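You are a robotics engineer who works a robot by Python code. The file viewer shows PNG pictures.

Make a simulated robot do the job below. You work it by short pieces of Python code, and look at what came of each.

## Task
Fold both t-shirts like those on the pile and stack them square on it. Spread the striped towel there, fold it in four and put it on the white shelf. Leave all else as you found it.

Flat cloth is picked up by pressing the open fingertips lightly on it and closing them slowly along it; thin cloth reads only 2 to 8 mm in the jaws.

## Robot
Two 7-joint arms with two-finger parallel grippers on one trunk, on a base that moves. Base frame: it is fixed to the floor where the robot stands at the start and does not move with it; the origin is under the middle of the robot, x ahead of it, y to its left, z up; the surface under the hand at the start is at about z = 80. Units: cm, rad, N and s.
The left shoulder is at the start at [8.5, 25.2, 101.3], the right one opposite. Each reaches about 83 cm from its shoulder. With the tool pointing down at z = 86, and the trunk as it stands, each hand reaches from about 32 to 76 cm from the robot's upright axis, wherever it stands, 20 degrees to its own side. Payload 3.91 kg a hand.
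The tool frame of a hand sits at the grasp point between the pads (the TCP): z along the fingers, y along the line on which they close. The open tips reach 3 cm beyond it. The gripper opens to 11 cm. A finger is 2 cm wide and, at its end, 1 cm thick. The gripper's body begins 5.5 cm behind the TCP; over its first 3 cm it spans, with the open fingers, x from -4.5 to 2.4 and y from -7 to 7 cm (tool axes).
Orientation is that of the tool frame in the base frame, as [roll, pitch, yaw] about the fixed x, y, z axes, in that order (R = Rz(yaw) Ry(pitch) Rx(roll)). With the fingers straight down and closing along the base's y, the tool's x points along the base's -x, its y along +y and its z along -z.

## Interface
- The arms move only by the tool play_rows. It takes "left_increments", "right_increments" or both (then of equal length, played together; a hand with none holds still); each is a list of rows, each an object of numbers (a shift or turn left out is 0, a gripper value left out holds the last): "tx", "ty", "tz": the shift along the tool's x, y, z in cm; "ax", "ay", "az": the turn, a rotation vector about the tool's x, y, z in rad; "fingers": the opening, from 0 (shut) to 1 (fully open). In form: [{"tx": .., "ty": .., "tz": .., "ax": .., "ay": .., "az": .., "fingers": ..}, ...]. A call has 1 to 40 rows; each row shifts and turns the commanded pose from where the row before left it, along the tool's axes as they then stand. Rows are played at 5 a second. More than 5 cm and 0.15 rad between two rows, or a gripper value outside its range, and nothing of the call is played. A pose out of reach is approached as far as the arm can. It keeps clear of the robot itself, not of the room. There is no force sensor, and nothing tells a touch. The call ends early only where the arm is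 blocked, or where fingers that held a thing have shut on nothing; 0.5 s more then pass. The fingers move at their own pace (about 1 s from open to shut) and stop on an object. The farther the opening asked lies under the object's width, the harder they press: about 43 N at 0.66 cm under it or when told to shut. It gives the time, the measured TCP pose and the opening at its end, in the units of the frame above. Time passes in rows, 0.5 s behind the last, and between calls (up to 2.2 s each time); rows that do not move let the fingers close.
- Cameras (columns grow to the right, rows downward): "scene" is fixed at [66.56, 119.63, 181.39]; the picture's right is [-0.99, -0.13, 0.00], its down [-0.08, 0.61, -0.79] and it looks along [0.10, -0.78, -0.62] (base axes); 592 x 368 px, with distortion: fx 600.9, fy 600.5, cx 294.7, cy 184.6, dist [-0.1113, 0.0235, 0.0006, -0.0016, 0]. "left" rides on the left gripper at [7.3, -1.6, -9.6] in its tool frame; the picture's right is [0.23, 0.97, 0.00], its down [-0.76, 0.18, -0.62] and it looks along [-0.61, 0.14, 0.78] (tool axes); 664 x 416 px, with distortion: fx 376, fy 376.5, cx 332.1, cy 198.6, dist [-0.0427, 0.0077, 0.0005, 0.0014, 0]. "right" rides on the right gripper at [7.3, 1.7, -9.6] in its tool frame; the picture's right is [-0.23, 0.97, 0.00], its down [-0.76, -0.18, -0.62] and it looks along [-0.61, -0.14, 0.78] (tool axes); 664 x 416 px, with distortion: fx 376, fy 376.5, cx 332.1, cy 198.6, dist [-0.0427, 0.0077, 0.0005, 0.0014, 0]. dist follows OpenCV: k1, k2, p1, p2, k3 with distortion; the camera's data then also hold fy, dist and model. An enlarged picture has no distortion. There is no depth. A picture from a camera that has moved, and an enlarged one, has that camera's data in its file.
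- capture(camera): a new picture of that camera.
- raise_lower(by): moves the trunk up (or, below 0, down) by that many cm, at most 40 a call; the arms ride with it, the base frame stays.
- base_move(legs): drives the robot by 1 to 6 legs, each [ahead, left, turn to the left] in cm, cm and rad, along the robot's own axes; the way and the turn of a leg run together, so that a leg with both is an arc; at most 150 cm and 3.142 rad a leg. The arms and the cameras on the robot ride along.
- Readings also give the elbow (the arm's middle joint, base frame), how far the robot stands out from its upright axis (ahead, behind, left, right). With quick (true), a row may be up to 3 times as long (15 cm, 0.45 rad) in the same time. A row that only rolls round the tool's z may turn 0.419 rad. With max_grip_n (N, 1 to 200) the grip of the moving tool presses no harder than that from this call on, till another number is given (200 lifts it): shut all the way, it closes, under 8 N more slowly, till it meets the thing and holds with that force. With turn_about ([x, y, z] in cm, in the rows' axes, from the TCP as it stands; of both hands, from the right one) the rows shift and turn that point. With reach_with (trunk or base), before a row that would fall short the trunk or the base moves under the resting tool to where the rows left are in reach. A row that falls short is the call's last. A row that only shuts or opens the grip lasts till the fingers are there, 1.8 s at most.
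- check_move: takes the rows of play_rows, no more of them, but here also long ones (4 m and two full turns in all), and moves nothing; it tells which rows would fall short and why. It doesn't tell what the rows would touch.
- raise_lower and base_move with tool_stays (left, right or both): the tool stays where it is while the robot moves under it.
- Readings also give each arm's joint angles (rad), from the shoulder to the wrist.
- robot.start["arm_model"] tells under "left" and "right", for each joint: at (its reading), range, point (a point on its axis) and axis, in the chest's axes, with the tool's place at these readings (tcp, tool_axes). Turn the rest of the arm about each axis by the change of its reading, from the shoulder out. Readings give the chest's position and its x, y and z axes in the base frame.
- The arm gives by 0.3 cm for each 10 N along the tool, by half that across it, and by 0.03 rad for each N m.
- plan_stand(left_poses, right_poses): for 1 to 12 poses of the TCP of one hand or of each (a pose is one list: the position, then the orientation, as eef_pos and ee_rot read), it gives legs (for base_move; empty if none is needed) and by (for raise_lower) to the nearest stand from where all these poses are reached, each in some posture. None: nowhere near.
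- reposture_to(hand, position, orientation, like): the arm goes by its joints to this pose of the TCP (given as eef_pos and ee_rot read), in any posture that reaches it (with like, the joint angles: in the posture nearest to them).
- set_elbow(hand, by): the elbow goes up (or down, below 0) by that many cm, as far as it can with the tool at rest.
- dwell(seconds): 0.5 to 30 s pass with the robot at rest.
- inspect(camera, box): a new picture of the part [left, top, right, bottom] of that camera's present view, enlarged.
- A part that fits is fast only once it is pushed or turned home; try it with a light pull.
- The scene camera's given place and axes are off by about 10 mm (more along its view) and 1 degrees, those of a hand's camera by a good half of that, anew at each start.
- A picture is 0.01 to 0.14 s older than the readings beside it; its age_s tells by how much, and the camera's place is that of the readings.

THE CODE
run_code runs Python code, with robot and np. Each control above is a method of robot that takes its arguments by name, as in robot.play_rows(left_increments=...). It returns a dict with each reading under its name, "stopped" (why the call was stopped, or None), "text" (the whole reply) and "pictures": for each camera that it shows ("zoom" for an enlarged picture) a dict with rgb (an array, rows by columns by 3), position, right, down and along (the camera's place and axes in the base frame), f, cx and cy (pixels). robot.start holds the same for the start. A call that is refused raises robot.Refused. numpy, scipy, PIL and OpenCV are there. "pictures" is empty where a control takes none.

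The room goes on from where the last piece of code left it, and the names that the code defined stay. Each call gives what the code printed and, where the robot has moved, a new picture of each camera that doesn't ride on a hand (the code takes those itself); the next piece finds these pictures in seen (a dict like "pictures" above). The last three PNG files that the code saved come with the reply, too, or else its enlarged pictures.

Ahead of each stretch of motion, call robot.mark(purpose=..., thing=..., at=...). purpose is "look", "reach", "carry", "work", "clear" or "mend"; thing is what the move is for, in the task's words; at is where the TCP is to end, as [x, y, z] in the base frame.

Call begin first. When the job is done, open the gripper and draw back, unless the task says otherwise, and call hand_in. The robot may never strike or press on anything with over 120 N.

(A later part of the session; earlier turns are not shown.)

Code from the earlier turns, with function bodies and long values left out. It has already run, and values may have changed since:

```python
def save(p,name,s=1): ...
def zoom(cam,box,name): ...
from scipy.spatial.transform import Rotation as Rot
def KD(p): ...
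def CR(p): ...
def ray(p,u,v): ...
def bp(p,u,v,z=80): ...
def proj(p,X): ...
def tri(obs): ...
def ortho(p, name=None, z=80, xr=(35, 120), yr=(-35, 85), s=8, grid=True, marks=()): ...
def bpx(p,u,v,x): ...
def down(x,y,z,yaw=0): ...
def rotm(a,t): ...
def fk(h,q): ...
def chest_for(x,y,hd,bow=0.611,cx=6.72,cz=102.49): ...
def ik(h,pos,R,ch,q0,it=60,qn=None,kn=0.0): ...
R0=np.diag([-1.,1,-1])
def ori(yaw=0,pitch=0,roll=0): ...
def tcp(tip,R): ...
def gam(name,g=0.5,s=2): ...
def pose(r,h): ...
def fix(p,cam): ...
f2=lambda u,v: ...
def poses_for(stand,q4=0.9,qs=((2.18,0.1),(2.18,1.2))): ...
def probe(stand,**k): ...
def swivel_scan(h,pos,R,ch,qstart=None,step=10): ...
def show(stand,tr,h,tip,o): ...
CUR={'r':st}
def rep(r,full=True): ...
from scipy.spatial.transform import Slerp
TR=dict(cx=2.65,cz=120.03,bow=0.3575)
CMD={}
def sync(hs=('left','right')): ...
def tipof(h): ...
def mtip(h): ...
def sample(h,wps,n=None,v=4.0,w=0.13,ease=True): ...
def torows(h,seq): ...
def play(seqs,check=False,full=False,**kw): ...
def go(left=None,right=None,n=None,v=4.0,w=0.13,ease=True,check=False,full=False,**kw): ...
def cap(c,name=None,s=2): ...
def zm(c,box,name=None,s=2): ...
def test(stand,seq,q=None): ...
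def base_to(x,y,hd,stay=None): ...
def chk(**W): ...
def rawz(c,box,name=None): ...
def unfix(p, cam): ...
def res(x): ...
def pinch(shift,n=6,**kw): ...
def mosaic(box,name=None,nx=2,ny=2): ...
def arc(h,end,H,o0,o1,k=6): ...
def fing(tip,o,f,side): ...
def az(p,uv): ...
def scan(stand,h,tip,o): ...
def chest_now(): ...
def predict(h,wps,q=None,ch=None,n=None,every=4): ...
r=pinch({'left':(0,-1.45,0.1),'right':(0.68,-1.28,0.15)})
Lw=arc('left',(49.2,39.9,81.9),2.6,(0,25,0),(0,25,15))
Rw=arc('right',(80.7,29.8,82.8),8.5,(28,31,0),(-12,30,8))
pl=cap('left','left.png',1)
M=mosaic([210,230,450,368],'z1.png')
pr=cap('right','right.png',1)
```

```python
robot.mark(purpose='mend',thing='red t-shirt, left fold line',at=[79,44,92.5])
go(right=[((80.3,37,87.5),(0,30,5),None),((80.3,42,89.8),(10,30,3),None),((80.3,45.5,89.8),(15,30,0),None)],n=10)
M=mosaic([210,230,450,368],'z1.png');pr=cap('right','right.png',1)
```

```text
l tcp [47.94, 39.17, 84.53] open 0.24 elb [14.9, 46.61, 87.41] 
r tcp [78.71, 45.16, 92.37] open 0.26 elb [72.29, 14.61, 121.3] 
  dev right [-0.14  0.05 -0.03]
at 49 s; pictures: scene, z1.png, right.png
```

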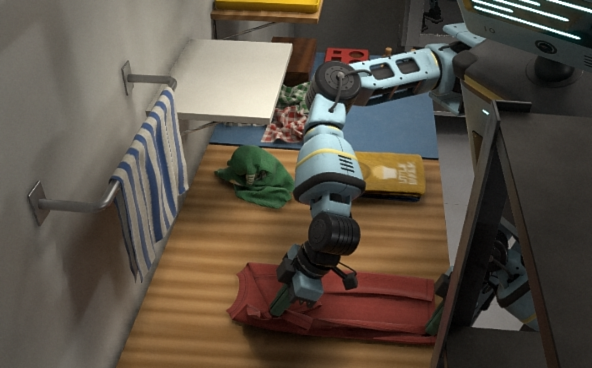

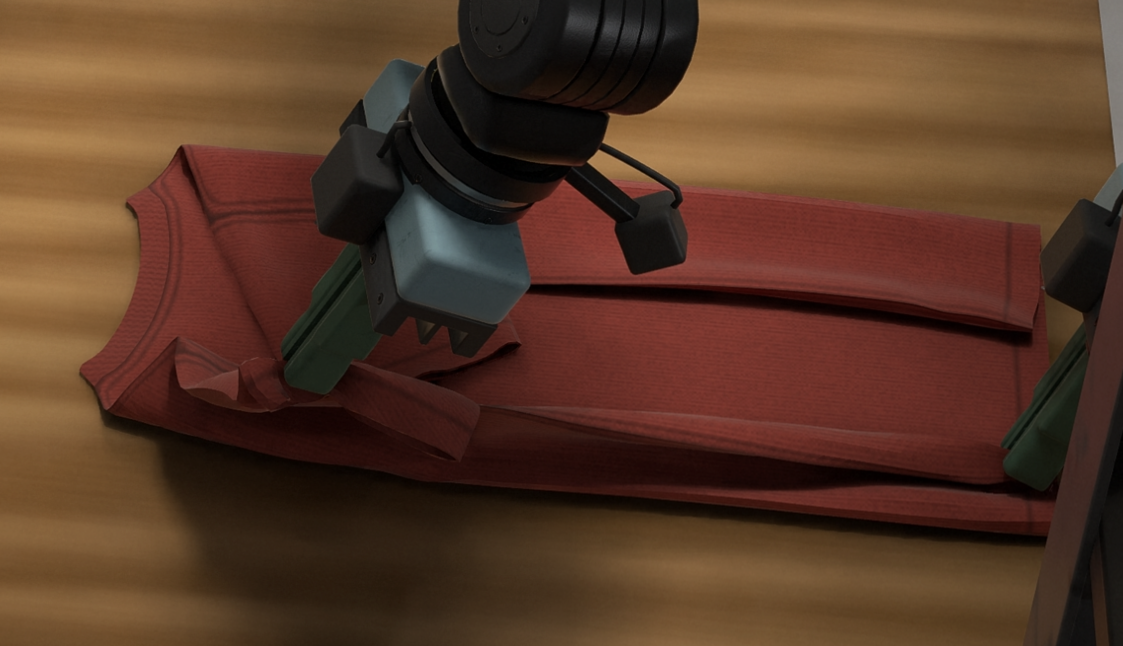

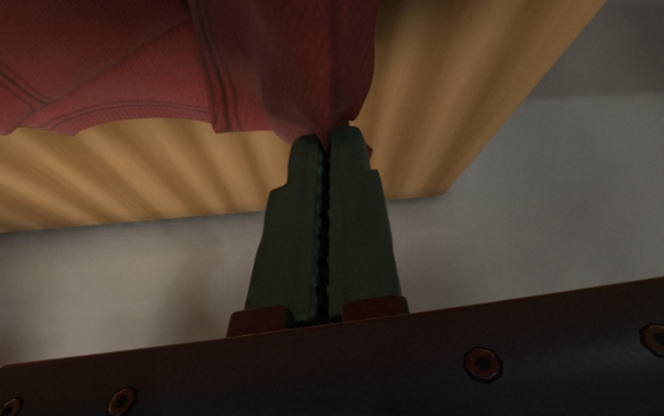

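```python
go(right=[((80,49.5,88.3),(20,30,0),None,1),((80,51,86.3),(22,30,0),None,2),((80,47,87.3),(15,30,6),None,3.2),((80,41,87.5),(8,30,12),None,4.6),((80,36,85.5),(0,30,17),None,6),((80,33,83),(-5,30,20),None,7.3)],n=18)
M=mosaic([210,230,450,368],'z1.png');ortho(M,'o1.png',z=80.9,xr=(42,98),yr=(15,52),s=16);pr=cap('right','right.png',1)
```

```text
l tcp [47.93, 39.18, 84.52] open 0.24 elb [15.0, 46.59, 87.3] 
r tcp [78.36, 32.28, 85.44] open 0.26 elb [76.92, 2.6, 116.98]
at 53 s; pictures: scene, z1.png, o1.png, right.png
```

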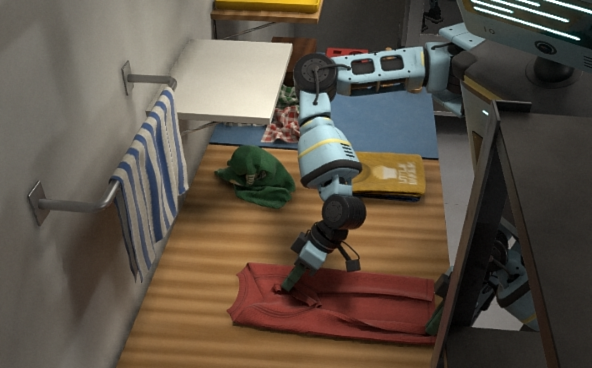

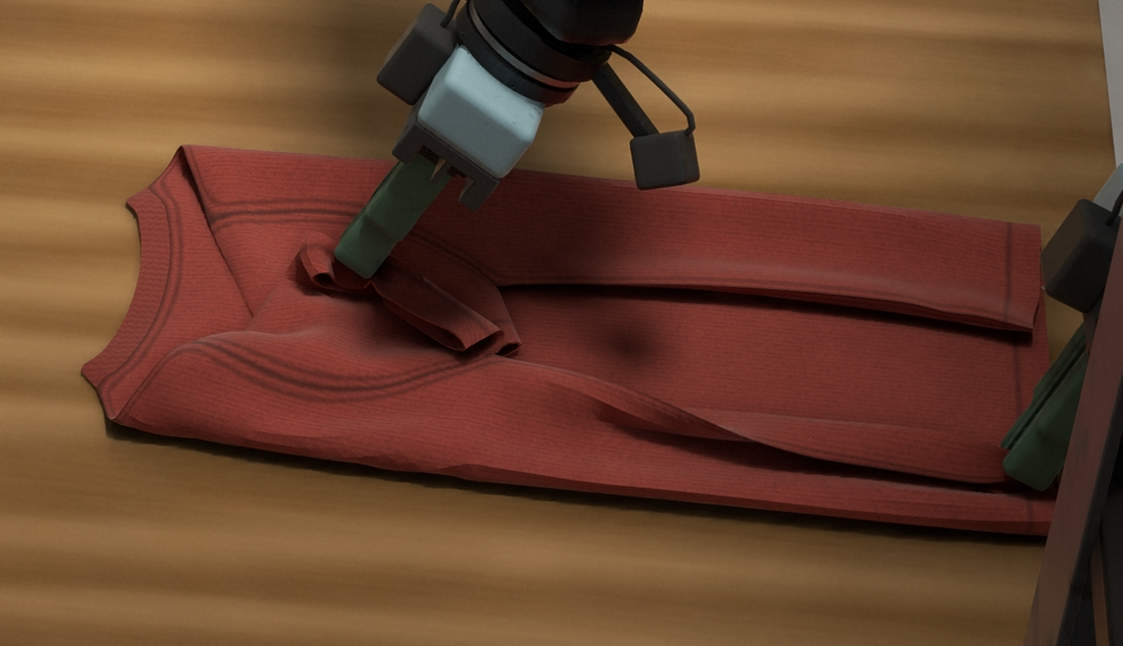

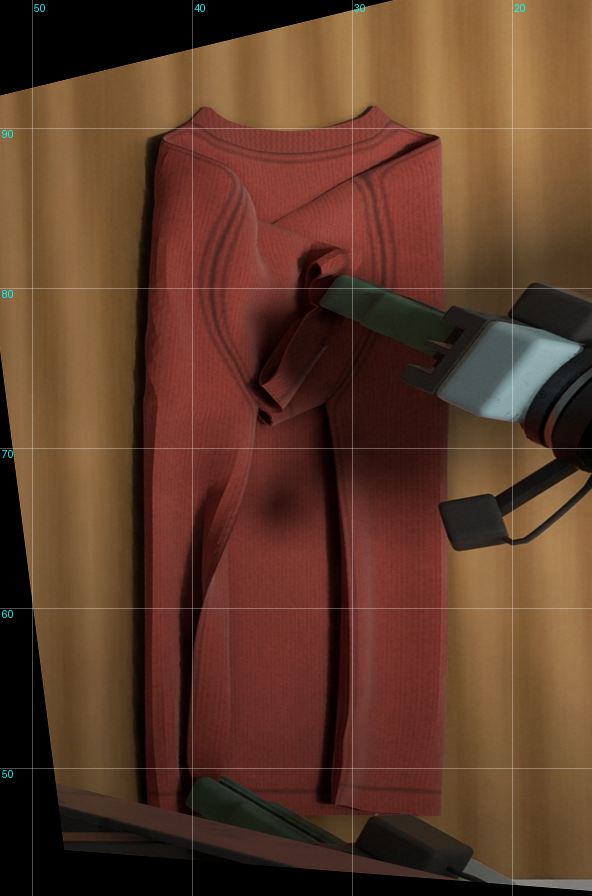

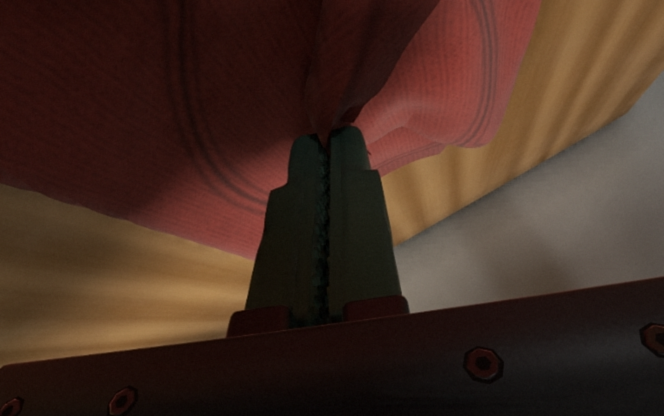

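```python
robot.mark(purpose='work',thing='red t-shirt, smooth the folded side',at=[79,26,89])
def O(y,p,r):return (y,p,r)
Lw=[((49.2,39.4,81.8),(0,25,12),0,1),((49.2,39.2,81.8),(0,25,8),.25,2),(fing((49.2,39.6,81.8),(0,25,0),.3,1),(0,25,0),.3,3),(fing((49.2,37,81.7),(0,25,-8),.3,1),(0,25,-8),.3,4),(fing((49.2,34.6,81.8),(0,25,-12),.3,1),(0,25,-12),.3,5),((49.2,33,86),(0,25,-8),.3,6.2)]
Rw=[((79.7,31.8,82.7),(-5,32,14),0,1),((79.7,31.6,82.5),(-5,33,6),.25,2),(fing((80,31.8,82.4),(-3,34,-3),.3,1),(-3,34,-3),.3,3),(fing((80.3,28.5,82.2),(0,34,-12),.3,1),(0,34,-12),.3,4),(fing((80.5,25.6,82.2),(0,34,-18),.3,1),(0,34,-18),.3,5),((78,25,88),(0,32,-14),.3,6.2)]
predict('right',Rw,n=16,every=2)
go(left=Lw,right=Rw,n=17,full=True)
M=mosaic([210,230,450,368],'z1.png');ortho(M,'o1.png',z=80.9,xr=(42,98),yr=(15,52),s=16);pl=cap('left','left.png',1)
```

```text
r 1 tip [80. 32. 83.] elb [ 77.   3. 117.] wr [ 68.  28. 101.] q [ 1.9   0.51 -2.13  1.85 -2.43  1.19 -0.64] 
r 3 tip [80. 32. 83.] elb [ 76.   5. 118.] wr [ 68.  29. 101.] q [ 1.91  0.47 -2.15  1.82 -2.36  1.24 -0.69] 
r 5 tip [80. 31. 82.] elb [ 76.   7. 118.] wr [ 68.  31. 101.] q [ 1.92  0.4  -2.16  1.76 -2.25  1.3  -0.79] 
r 7 tip [80. 30. 82.] elb [ 76.   8. 118.] wr [ 68.  32. 101.] q [ 1.94  0.37 -2.19  1.73 -2.16  1.36 -0.9 ] 
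r 9 tip [80. 27. 83.] elb [ 76.   7. 119.] wr [ 68.  31. 100.] q [ 1.96  0.38 -2.23  1.75 -2.11  1.4  -1.01] 
r 11 tip [80. 24. 83.] elb [ 76.   7. 119.] wr [ 68.  30. 100.] q [ 1.98  0.4  -2.26  1.78 -2.08  1.45 -1.05] 
r 13 tip [80. 24. 85.] elb [ 76.   6. 121.] wr [ 68.  29. 102.] q [ 2.02  0.42 -2.24  1.84 -2.06  1.46 -1.04] 
r 15 tip [78. 25. 88.] elb [ 76.   5. 123.] wr [ 66.  30. 106.] q [ 2.08  0.44 -2.19  1.92 -2.    1.5  -1.01] 
l tcp [47.83, 33.41, 88.69] open 3.32 elb [16.6, 42.59, 86.49] q [0.422, 0.145, -0.787, 2.402, 0.204, -1.878, 0.337]
r tcp [76.35, 25.56, 90.44] open 3.3 elb [76.5, 4.61, 121.39] q [2.035, 0.466, -2.135, 1.923, -2.033, 1.543, -1.035]
t 57.2 base [25.15, 14.88, 0.622] chest [27.78, 16.22, 120.23] [0.7613, 0.5491, -0.3448] out [51.0, 28.0, 36.0, 45.0] [-45.3, 6.1]
at 57 s; pictures: scene, z1.png, o1.png, left.png
```

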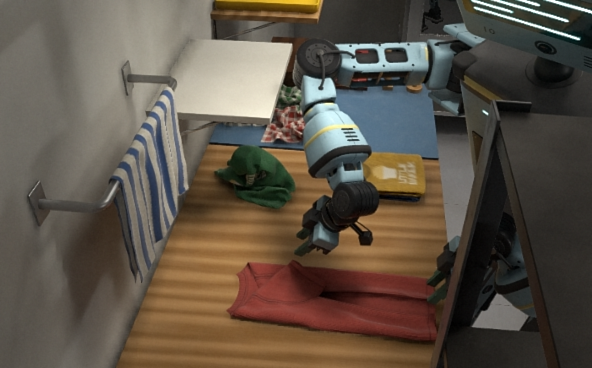

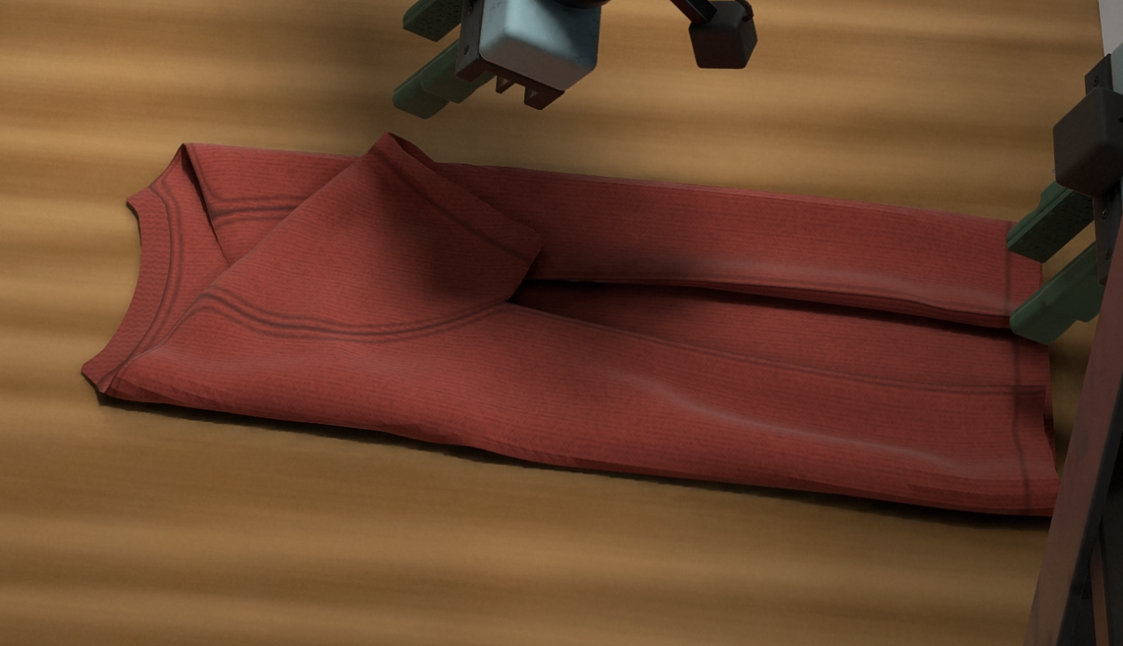

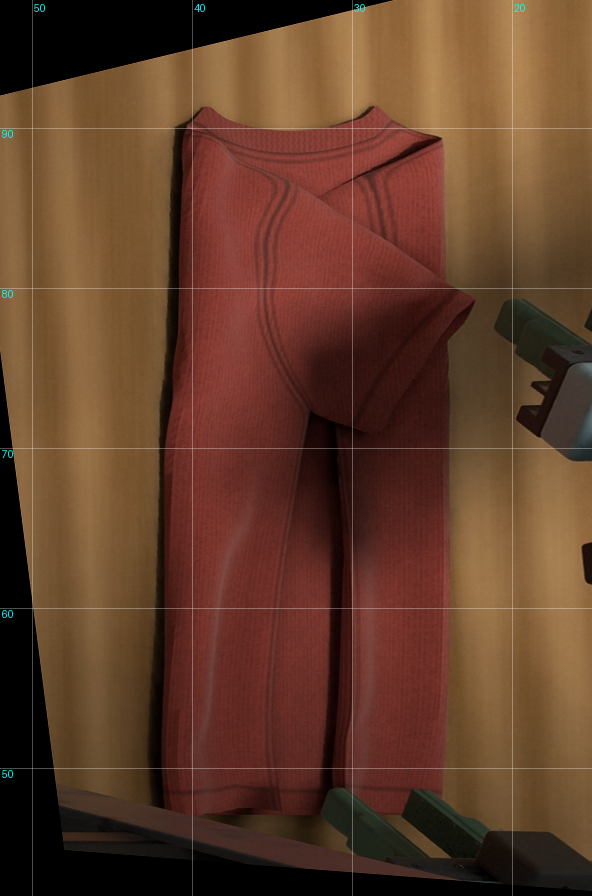

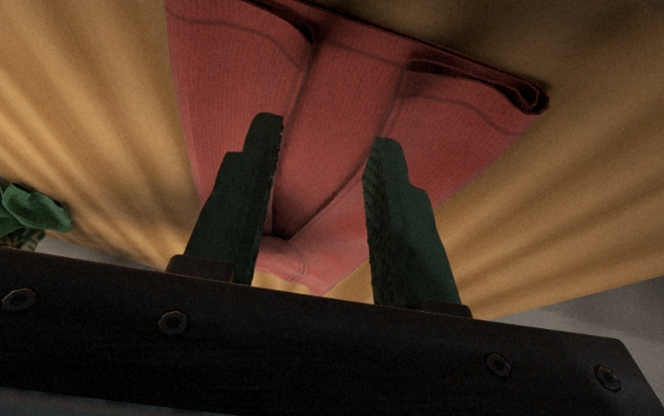

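```python
robot.mark(purpose='mend',thing='red t-shirt, left sleeve',at=[80.5,38,84.2])
go(right=[((81.5,33,85),(0,32,0),.3),((82.3,34,81.6),None,None)],n=6)
print(mtip('right'))
go(right=[((82.6,37.6,81.6),None,None)],n=5)
M=mosaic([210,230,450,368],'z1.png');ortho(M,'o1.png',z=80.9,xr=(42,98),yr=(15,52),s=16);pr=cap('right','right.png',1)
```

```text
l tcp [47.85, 33.39, 88.71] open 3.32 elb [16.59, 42.6, 86.6] 
r tcp [80.67, 34.03, 84.15] open 3.3 elb [75.32, 8.11, 116.11] 
[82.26 34.01 81.61]
l tcp [47.85, 33.39, 88.69] open 3.32 elb [16.59, 42.6, 86.6] 
r tcp [80.95, 37.64, 84.18] open 3.32 elb [73.99, 10.99, 115.4]
at 60 s; pictures: scene, z1.png, o1.png, right.png
```

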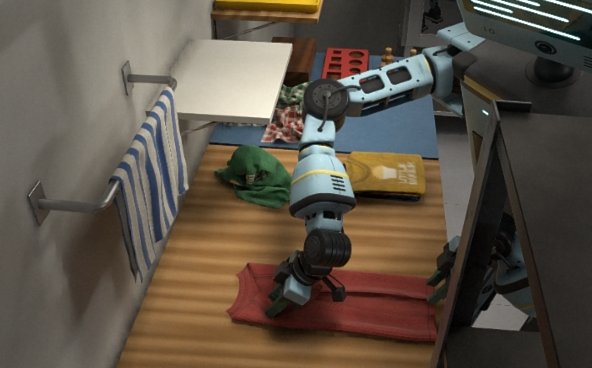

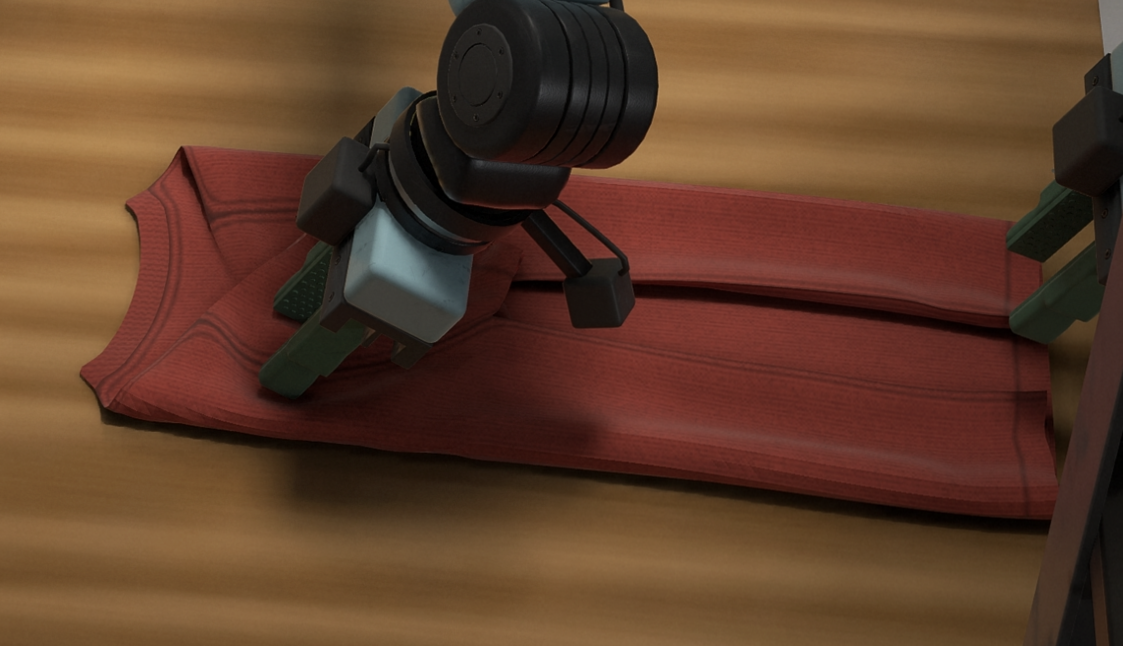

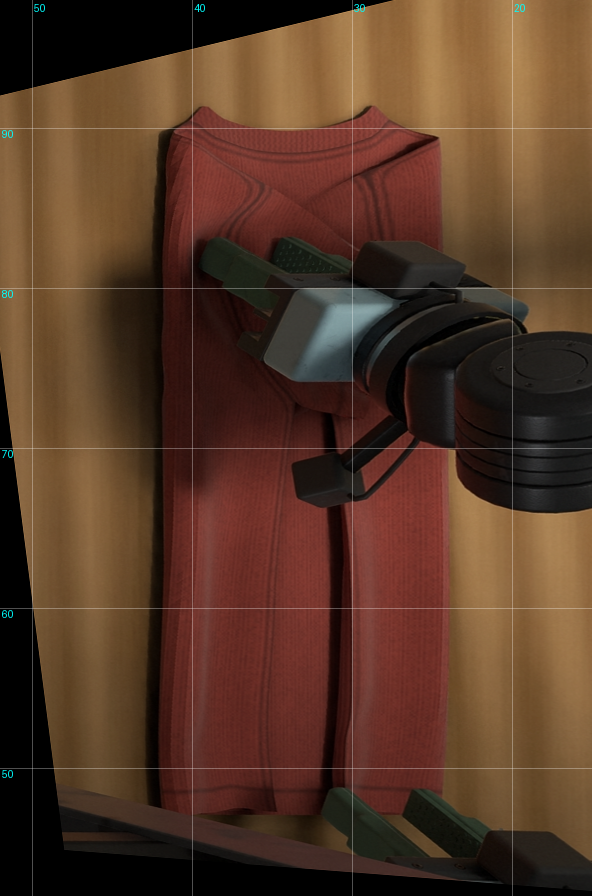

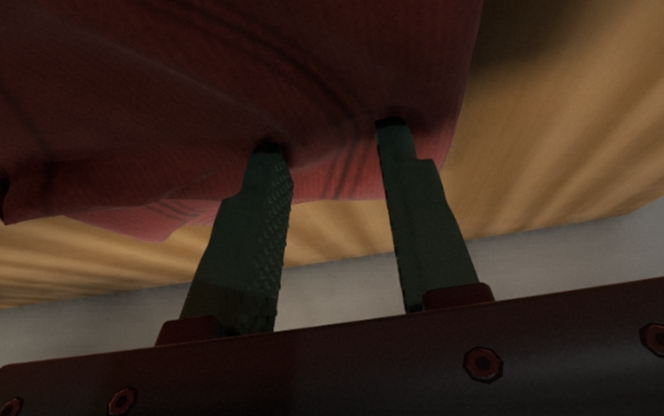

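```python
go(right=[((82.7,38.8,81.6),None,None,1.5),((82.3,38.8,84),None,None,2.5),((72,34,90),(-20,22,5),None,6)],n=9)
M=mosaic([210,230,450,368],'z1.png');ortho(M,'o1.png',z=80.9,xr=(42,98),yr=(15,52),s=16)
for x in (30,20,10,0,-10):
    r=robot.plan_stand(left_poses=[down(x,35,92),down(x+15,35,92)],right_poses=[down(x,5,92),down(x+15,5,92)]);print(x,r['legs'],r['by'])
print(CUR['r']['robot x, y, heading'])
```

```text
l tcp [47.86, 33.39, 88.68] open 3.32 elb [16.51, 42.6, 86.68] 
r tcp [70.82, 34.15, 92.77] open 3.3 elb [75.4, 8.2, 119.82] 
30 [[-22.5, -7.5, 0.0]] 0.0
20 [[-30.0, 0.0, 0.0]] 0.0
10 [[-37.5, 7.5, 0.0]] 0.0
0 [[15.0, -7.5, 0.0], [0.0, 0.0, -0.524]] 0.0
-10 [[7.5, 0.0, 0.0], [0.0, 0.0, -0.524]] 0.0
[25.15, 14.88, 0.622]
at 63 s; pictures: scene, z1.png, o1.png
```

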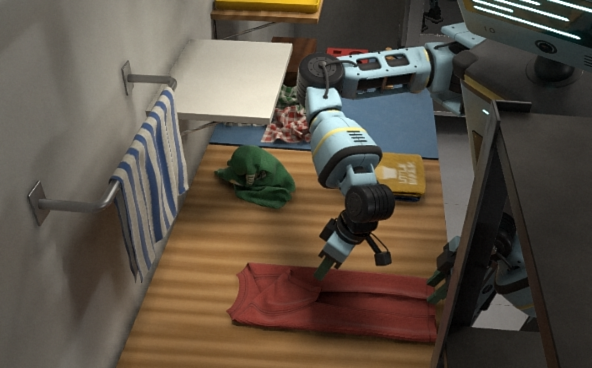

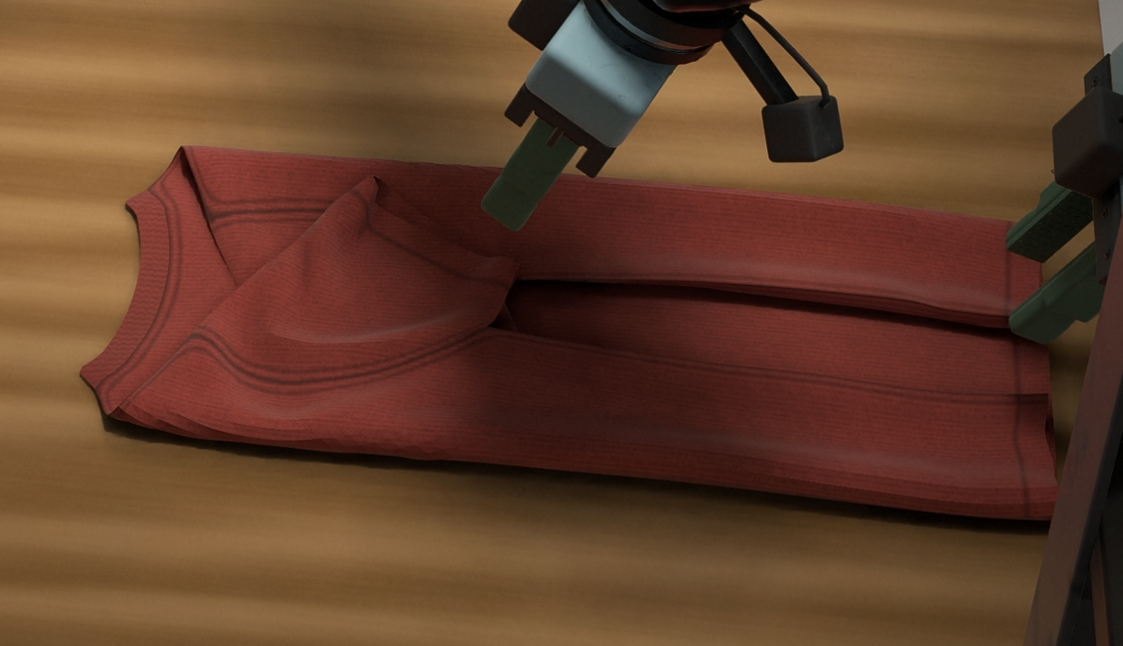

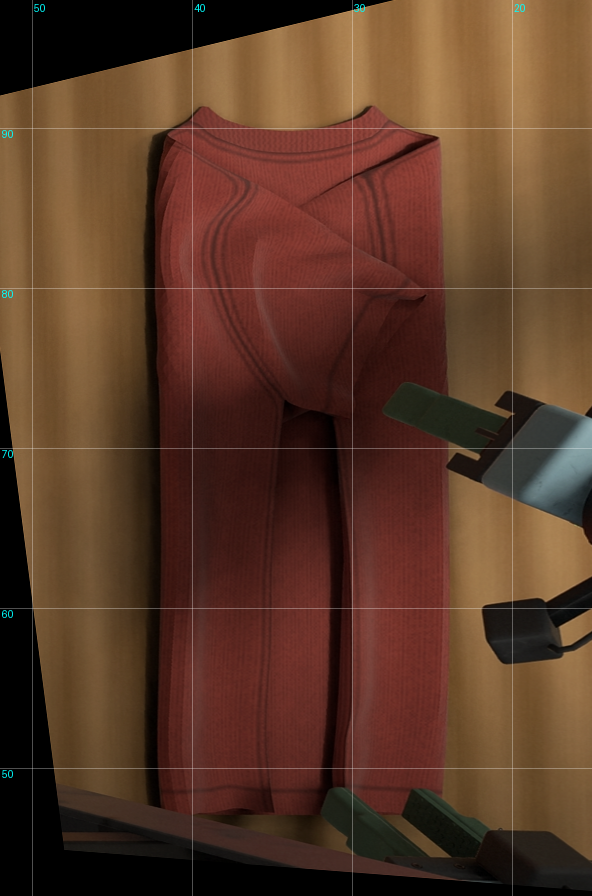

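```python
def wo(fwd,lat,yaw): return rotm([1,0,0],np.radians(lat))@rotm([0,1,0],-np.radians(fwd))@rotm([0,0,1],np.radians(yaw))@R0
def simulate(steps,q=None):
    """steps: (stand, {hand:(tip,R)}) ; linear in between"""
    q=q or {h:np.array(CUR['r'][h+'_joint angles']) for h in('left','right')}
    b=CUR['r']['robot x, y, heading'];sd=np.array([b[0],b[1],np.degrees(b[2])]);cur={h:(tipof(h),CMD[h][1]) for h in q}
    for sd2,T in steps:
        sd2=sd if sd2 is None else np.array(sd2,float);info={}
        for h in q:
            t0,Ra=cur[h];t1,Rb=T.get(h,cur[h]);t1=np.array(t1,float);sl=Slerp([0,1],Rot.from_matrix([Ra,Rb]));E=[];em=0
            for s in np.linspace(0,1,9)[1:]:
                b=sd+(sd2-sd)*s;R=sl(s).as_matrix();q[h],e,pts=ik(h,tcp(t0+(t1-t0)*s,R),R,chest_for(b[0],b[1],np.radians(b[2]),**TR),q[h]);E.append(pts[3]);em=max(em,e)
            cur[h]=(t1,Rb);E=np.array(E)
            print(sd2,h[0],t1,'elb',E[-1].round(0),'max',E.max(0).round(0)[:2],'wr',pts[5].round(0),'q',q[h],'ERR %.1f'%em if em>.3 else '')
        sd=sd2
    return q
simulate([((8,12,15),{'right':((60,28,90),ori(-20,22,5))}),
 (None,{'left':((49,40,80.6),wo(14,-8,-90)),'right':((49,26.5,80.6),wo(14,20,-90))}),
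 ((-8,12,15),{'left':((34,40,87),wo(25,-8,-90)),'right':((34,26.5,87),wo(25,20,-90))}),
 (None,{'left':((25,40,93),wo(35,-8,-90)),'right':((25,26.5,93),wo(35,20,-90))}),
 (None,{'left':((33,40,100),wo(25,-8,-90)),'right':((33,26.5,100),wo(25,20,-90))}),
 ((6,12,15),{'left':((47,40,100),wo(25,-8,-90)),'right':((47,26.5,100),wo(25,20,-90))}),
 (None,{'left':((57,40,83),wo(-10,-8,-90)),'right':((57,26.5,83),wo(-10,20,-90))}),
 (None,{'left':((62,40,83),wo(15,-8,-90)),'right':((62,26.5,83),wo(15,20,-90))}),
 ]);
```

```text
[ 8. 12. 15.] l [49.2 33.  86. ] elb [16. 43. 88.] max [17. 43.] wr [ 40.  36. 106.] q [ 0.62  0.13 -0.44  2.12  0.28 -1.82  0.36] 
[ 8. 12. 15.] r [60. 28. 90.] elb [ 51.  -1. 119.] max [72.  7.] wr [ 52.  29. 110.] q [ 1.93  0.03 -1.85  1.41 -1.91  1.39 -1.05] 
[ 8. 12. 15.] l [49.  40.  80.6] elb [17. 57. 95.] max [17. 57.] wr [ 44.  43. 102.] q [ 0.86  0.56 -0.72  1.9   0.76 -1.59 -0.99] 
[ 8. 12. 15.] r [49.  26.5 80.6] elb [ 50. -11. 106.] max [51. -2.] wr [ 44.  19. 101.] q [ 1.53  0.31 -1.72  1.85 -2.37  1.18  0.43] 
[-8. 12. 15.] l [34. 40. 87.] elb [ 1. 58. 96.] max [15. 58.] wr [ 25.  43. 107.] q [ 0.86  0.61 -0.66  2.09  0.71 -1.57 -0.92] 
[-8. 12. 15.] r [34.  26.5 87. ] elb [ 35.  -9. 109.] max [48. -9.] wr [ 25.  20. 106.] q [ 1.62  0.28 -1.7   1.98 -2.48  1.4   0.57] 
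[-8. 12. 15.] l [25. 40. 93.] elb [-7. 62. 97.] max [-0. 62.] wr [ 14.  43. 110.] q [ 0.65  0.8  -0.52  2.49  0.65 -1.58 -0.76] ERR 2.8
[-8. 12. 15.] r [25.  26.5 93. ] elb [ 34.  -2. 110.] max [35. -2.] wr [ 12.  20. 110.] q [ 1.65  0.06 -1.72  2.21 -2.55  1.85  0.85] 
[-8. 12. 15.] l [ 33.  40. 100.] elb [  6.  59. 100.] max [ 6. 62.] wr [ 24.  43. 120.] q [ 1.11  0.57 -0.55  2.21  0.94 -1.9  -0.8 ] ERR 1.1
[-8. 12. 15.] r [ 33.   26.5 100. ] elb [ 36.  -8. 114.] max [36. -3.] wr [ 24.  20. 119.] q [ 1.76  0.26 -1.44  2.1  -2.21  1.63  0.52] 
[ 6. 12. 15.] l [ 47.  40. 100.] elb [ 20.  59. 100.] max [20. 59.] wr [ 38.  43. 120.] q [ 1.11  0.57 -0.55  2.21  0.94 -1.9  -0.8 ] 
[ 6. 12. 15.] r [ 47.   26.5 100. ] elb [ 50.  -8. 114.] max [50. -8.] wr [ 38.  20. 119.] q [ 1.76  0.26 -1.44  2.1  -2.21  1.63  0.52] 
[ 6. 12. 15.] l [57. 40. 83.] elb [ 31.  49. 103.] max [31. 58.] wr [ 61.  43. 104.] q [ 1.35  0.2  -0.83  0.99  0.95 -1.82 -1.28] 
[ 6. 12. 15.] r [57.  26.5 83. ] elb [ 48.  -9. 107.] max [50. -9.] wr [ 61.  19. 103.] q [ 1.51  0.25 -1.39  1.23 -1.67  1.25 -0.44] 
[ 6. 12. 15.] l [62. 40. 83.] elb [ 27.  52. 100.] max [30. 52.] wr [ 56.  43. 104.] q [ 1.22  0.3  -0.8   1.28  0.8  -1.48 -1.19] 
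[ 6. 12. 15.] r [62.  26.5 83. ] elb [ 48. -10. 107.] max [48. -9.] wr [ 56.  19. 103.] q [ 1.54  0.3  -1.51  1.42 -2.15  1.09 -0.07]
at 63 s; pictures: none, as the robot has not moved
```

```python
robot.mark(purpose='reach',thing='red t-shirt, hem corners',at=[48,26,83.5])
base_to(8,6,18,'left')
print(tipof('right'),tipof('left'))
Lw=[((49,39.8,84.5),wo(13,-4,-90),.34)];Rw=[((49,26.6,84.5),wo(13,22,-90),.34)]
predict('left',Lw);predict('right',Rw)
```

```text
l tcp [48.45, 33.56, 88.75] open 3.32 elb [14.89, 40.8, 89.1] q [0.639, 0.218, -0.361, 2.065, 0.417, -1.777, 0.269]
r tcp [57.94, 10.7, 92.74] open 3.3 elb [54.4, -15.41, 119.8] q [1.955, 0.363, -1.895, 1.822, -1.929, 1.51, -0.628]
t 67.1 base [8.87, 6.04, 0.312] chest [11.4, 6.76, 120.34] [0.8935, 0.2906, -0.3424] out [52.0, 28.0, 38.0, 41.0] [-45.4, 6.1]
[58.97 10.21 89.97] [49.71 33.16 86.06]
l 3 tip [50. 35. 86.] elb [15. 44. 91.] wr [ 41.  38. 106.] q [ 0.7   0.32 -0.41  2.03  0.55 -1.76 -0.  ] 
l 7 tip [49. 36. 85.] elb [16. 48. 93.] wr [ 43.  40. 106.] q [ 0.78  0.44 -0.49  1.97  0.69 -1.73 -0.39] 
l 11 tip [49. 38. 85.] elb [17. 51. 95.] wr [ 44.  41. 106.] q [ 0.87  0.54 -0.6   1.92  0.78 -1.71 -0.79] 
l 15 tip [49. 40. 84.] elb [17. 53. 97.] wr [ 44.  41. 106.] q [ 0.93  0.6  -0.68  1.9   0.81 -1.69 -1.09] 
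r 3 tip [56. 15. 88.] elb [ 54. -14. 117.] wr [ 50.  16. 110.] q [ 1.86  0.33 -1.81  1.8  -1.94  1.42 -0.32] 
r 7 tip [52. 22. 86.] elb [ 53. -13. 113.] wr [ 47.  17. 107.] q [ 1.72  0.27 -1.73  1.79 -2.08  1.29  0.12] 
r 11 tip [49. 27. 84.] elb [ 52. -11. 109.] wr [ 44.  19. 104.] q [ 1.59  0.22 -1.68  1.79 -2.3   1.21  0.49]
at 67 s; pictures: scene
```

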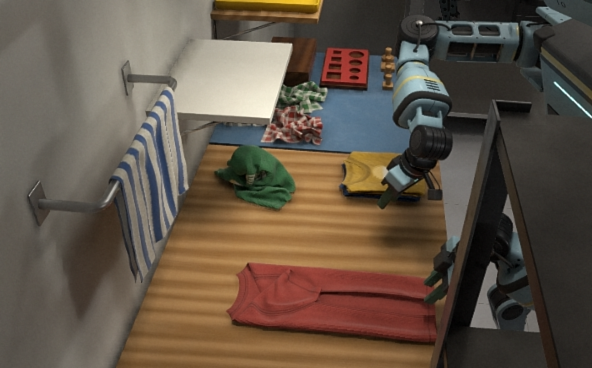

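```python
go(left=Lw,right=Rw,full=True)
pl=cap('left','left.png');pr=cap('right','right.png')
```

```text
l tcp [48.29, 40.0, 87.4] open 3.63 elb [16.9, 53.09, 97.19] q [0.935, 0.6, -0.688, 1.894, 0.822, -1.688, -1.08]
r tcp [48.24, 25.48, 87.22] open 3.61 elb [51.92, -10.99, 108.4] q [1.58, 0.216, -1.677, 1.791, -2.306, 1.213, 0.485]
t 70.7 base [8.86, 6.04, 0.312] chest [11.35, 6.74, 120.38] [0.8939, 0.2907, -0.3412] out [53.0, 28.0, 51.0, 35.0] [-45.4, 6.1]
at 71 s; pictures: scene, left.png, right.png
```

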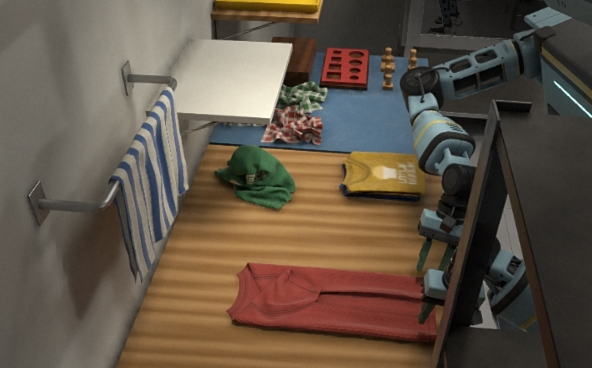

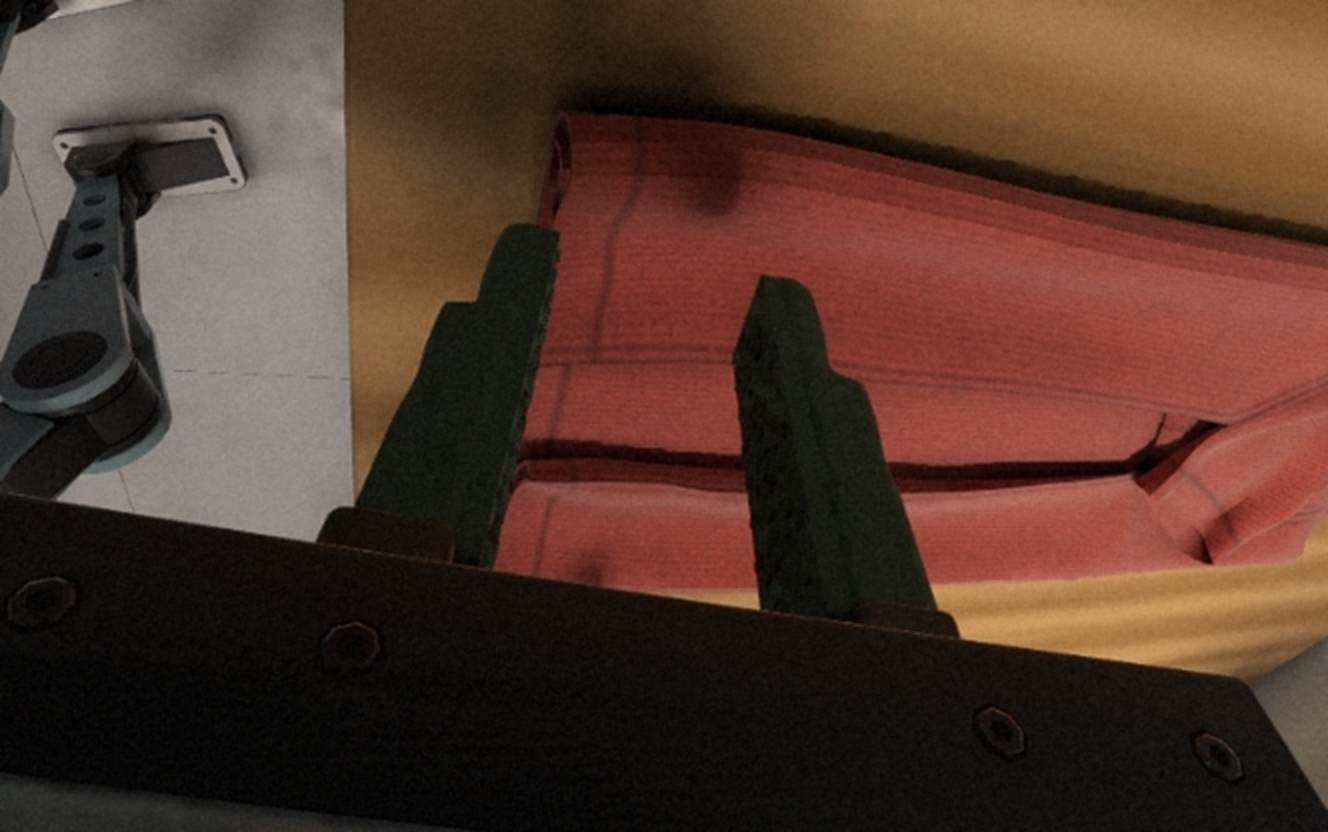

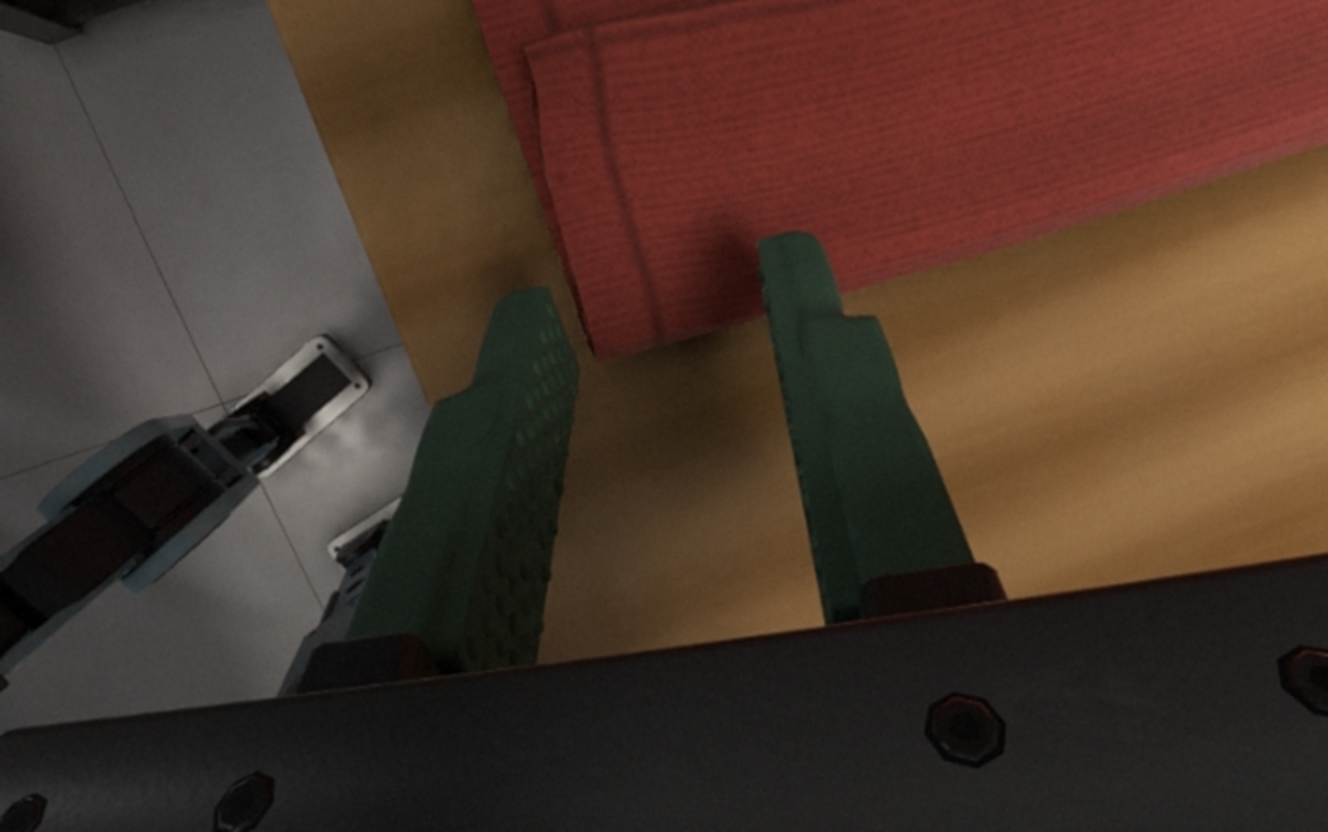

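```python
print('L',bp(pl,*f2(562,112),80.4),bp(pl,*f2(540,215),80.2),bp(pl,*f2(568,180),81.3),'edge',bp(pl,*f2(345,100),80),bp(pl,*f2(352,450),80))
print('R',bp(pr,*f2(595,360),80.8),bp(pr,*f2(552,235),80.3),bp(pr,*f2(475,5),80.3),bp(pr,*f2(527,47),81.2),'edge',bp(pr,*f2(268,3),80),bp(pr,*f2(428,400),80))
```

```text
L [47.43 41.27 80.4 ] [47.37 38.61 80.2 ] [47.64 40.21 81.3 ] edge [43.1  40.65 80.  ] [43.02 29.81 80.  ]
R [47.24 25.23 80.8 ] [47.21 28.24 80.3 ] [47.22 33.35 80.3 ] [48.   32.05 81.2 ] edge [43.02 34.72 80.  ] [43.05 25.43 80.  ]
at 71 s; pictures: none, as the robot has not moved
```

```python
robot.mark(purpose='work',thing='red t-shirt, pinch the hem',at=[50,27,83.5])
go(left=[((48.9,39.6,81.6),wo(9,-4,-90),None,2),((48.9,39.6,80.25),None,None,3.3)],right=[((48.85,27.0,81.9),wo(9,21,-90),None,2),((48.85,27.0,80.55),None,None,3.3)],n=6)
print(mtip('left'),mtip('right'))
pl=cap('left','z1.png',1);pr=cap('right','z2.png',1)
pinch({'left':(1.55,0,0),'right':(1.55,0,0)})
pl=cap('left','left.png');pr=cap('right','right.png')
```

```text
l tcp [48.39, 39.77, 83.39] open 3.63 elb [17.08, 52.2, 96.49] 
r tcp [48.3, 25.94, 83.67] open 3.61 elb [51.1, -10.7, 106.6] 
  dev left [-0.04 -0.04  0.18]
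  dev right [-0.08  0.    0.35]
[48.86 39.55 80.44] [48.78 27.02 80.91]
l tcp [49.93, 39.78, 83.3] open 0.48 elb [18.5, 51.59, 96.69] 
r tcp [49.75, 25.99, 83.58] open 0.59 elb [51.2, -10.91, 106.79] 
  dev right [-0.18  0.05  0.26]
at 74 s; pictures: scene, z2.png, left.png, right.png
```

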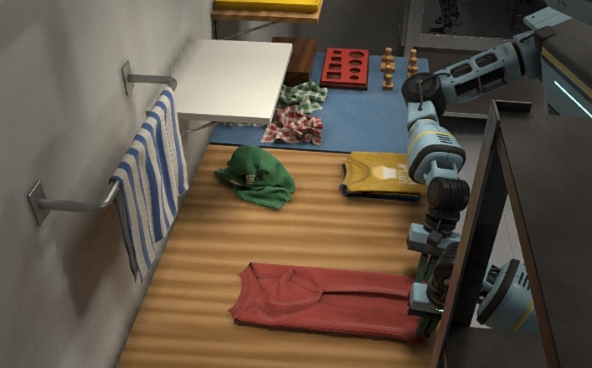

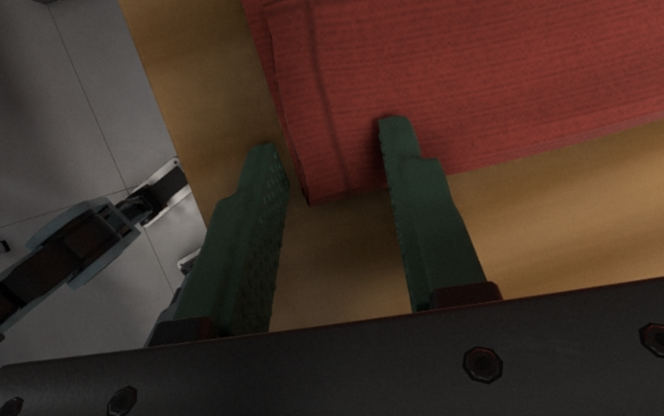

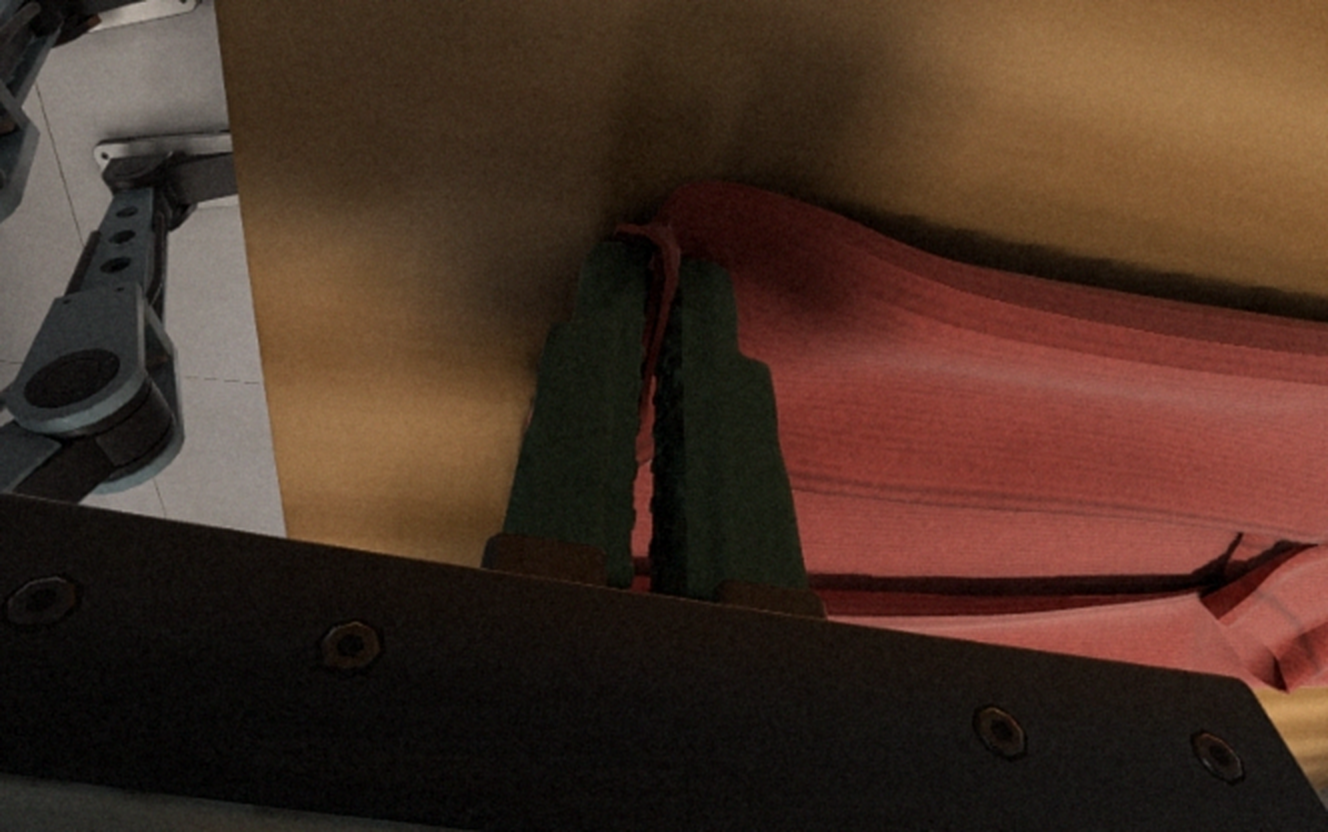

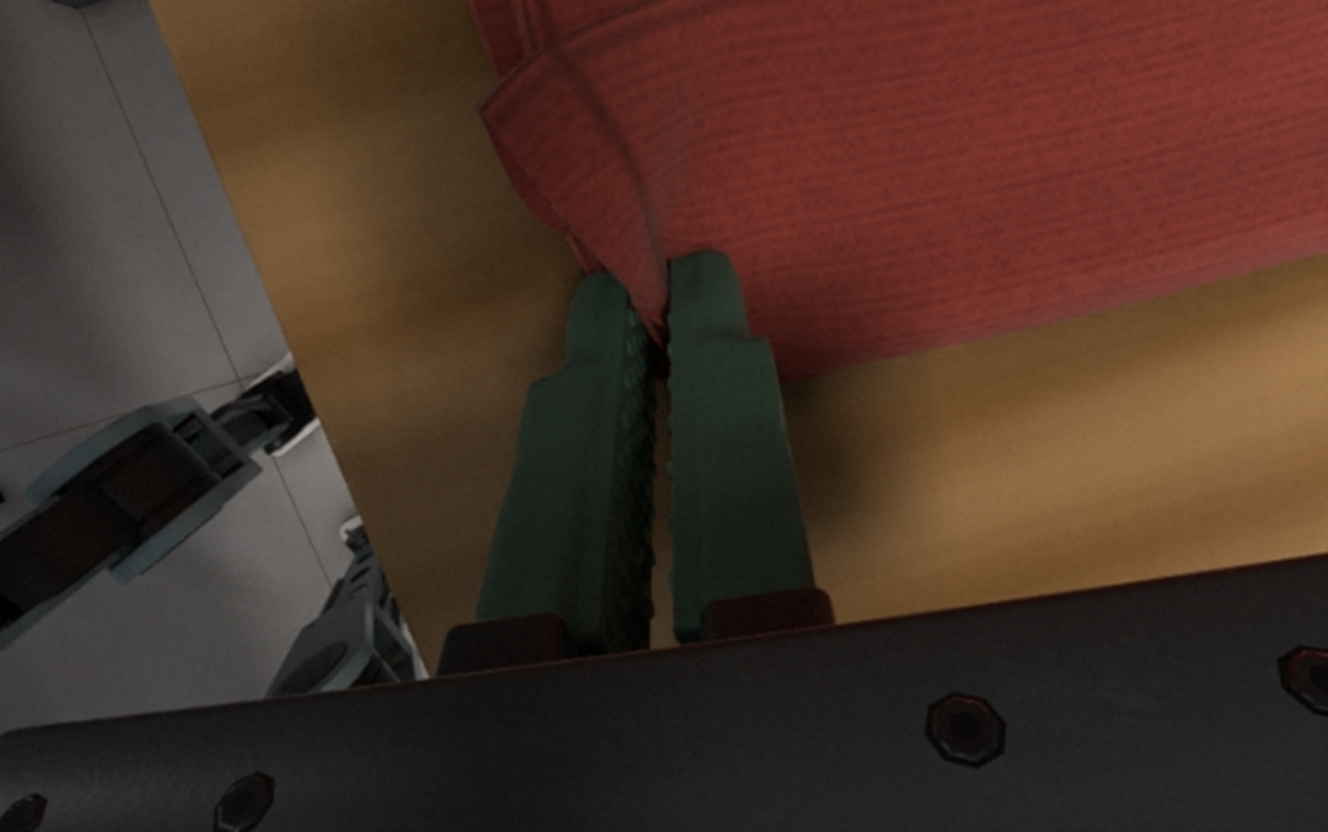

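```python
robot.mark(purpose='work',thing='red t-shirt, draw it to the table edge',at=[27,27,91])
go(left=[((46,39.6,85.5),wo(24,-4,-90),None)],right=[((46,27.0,85.7),wo(24,21,-90),None)],n=6)
b=CUR['r']['robot x, y, heading'];base_to(b[0]-18,b[1],np.degrees(b[2]))
print(tipof('left'),tipof('right'))
M=mosaic([270,220,450,368],'z1.png');pl=cap('left','left.png',1);pr=cap('right','right.png',1)
```

```text
l tcp [44.75, 39.79, 88.22] open 0.31 elb [11.01, 54.9, 96.69] 
r tcp [44.76, 25.96, 88.27] open 0.31 elb [50.99, -7.61, 108.21] 
l tcp [26.63, 39.8, 88.26] open 0.31 elb [-7.08, 54.79, 96.7] q [0.757, 0.723, -0.62, 2.14, 0.721, -1.538, -1.019]
r tcp [26.65, 26.02, 88.32] open 0.31 elb [33.01, -7.51, 108.22] q [1.583, 0.108, -1.74, 1.881, -2.505, 1.436, 0.703]
t 77.7 base [-9.27, 5.81, 0.317] chest [-6.72, 6.68, 120.4] [0.8937, 0.2924, -0.3403] out [48.0, 28.0, 54.0, 32.0] [-45.4, 6.0]
[27.84 39.61 85.52] [27.87 27.01 85.76]
at 78 s; pictures: scene, z1.png, left.png, right.png
```

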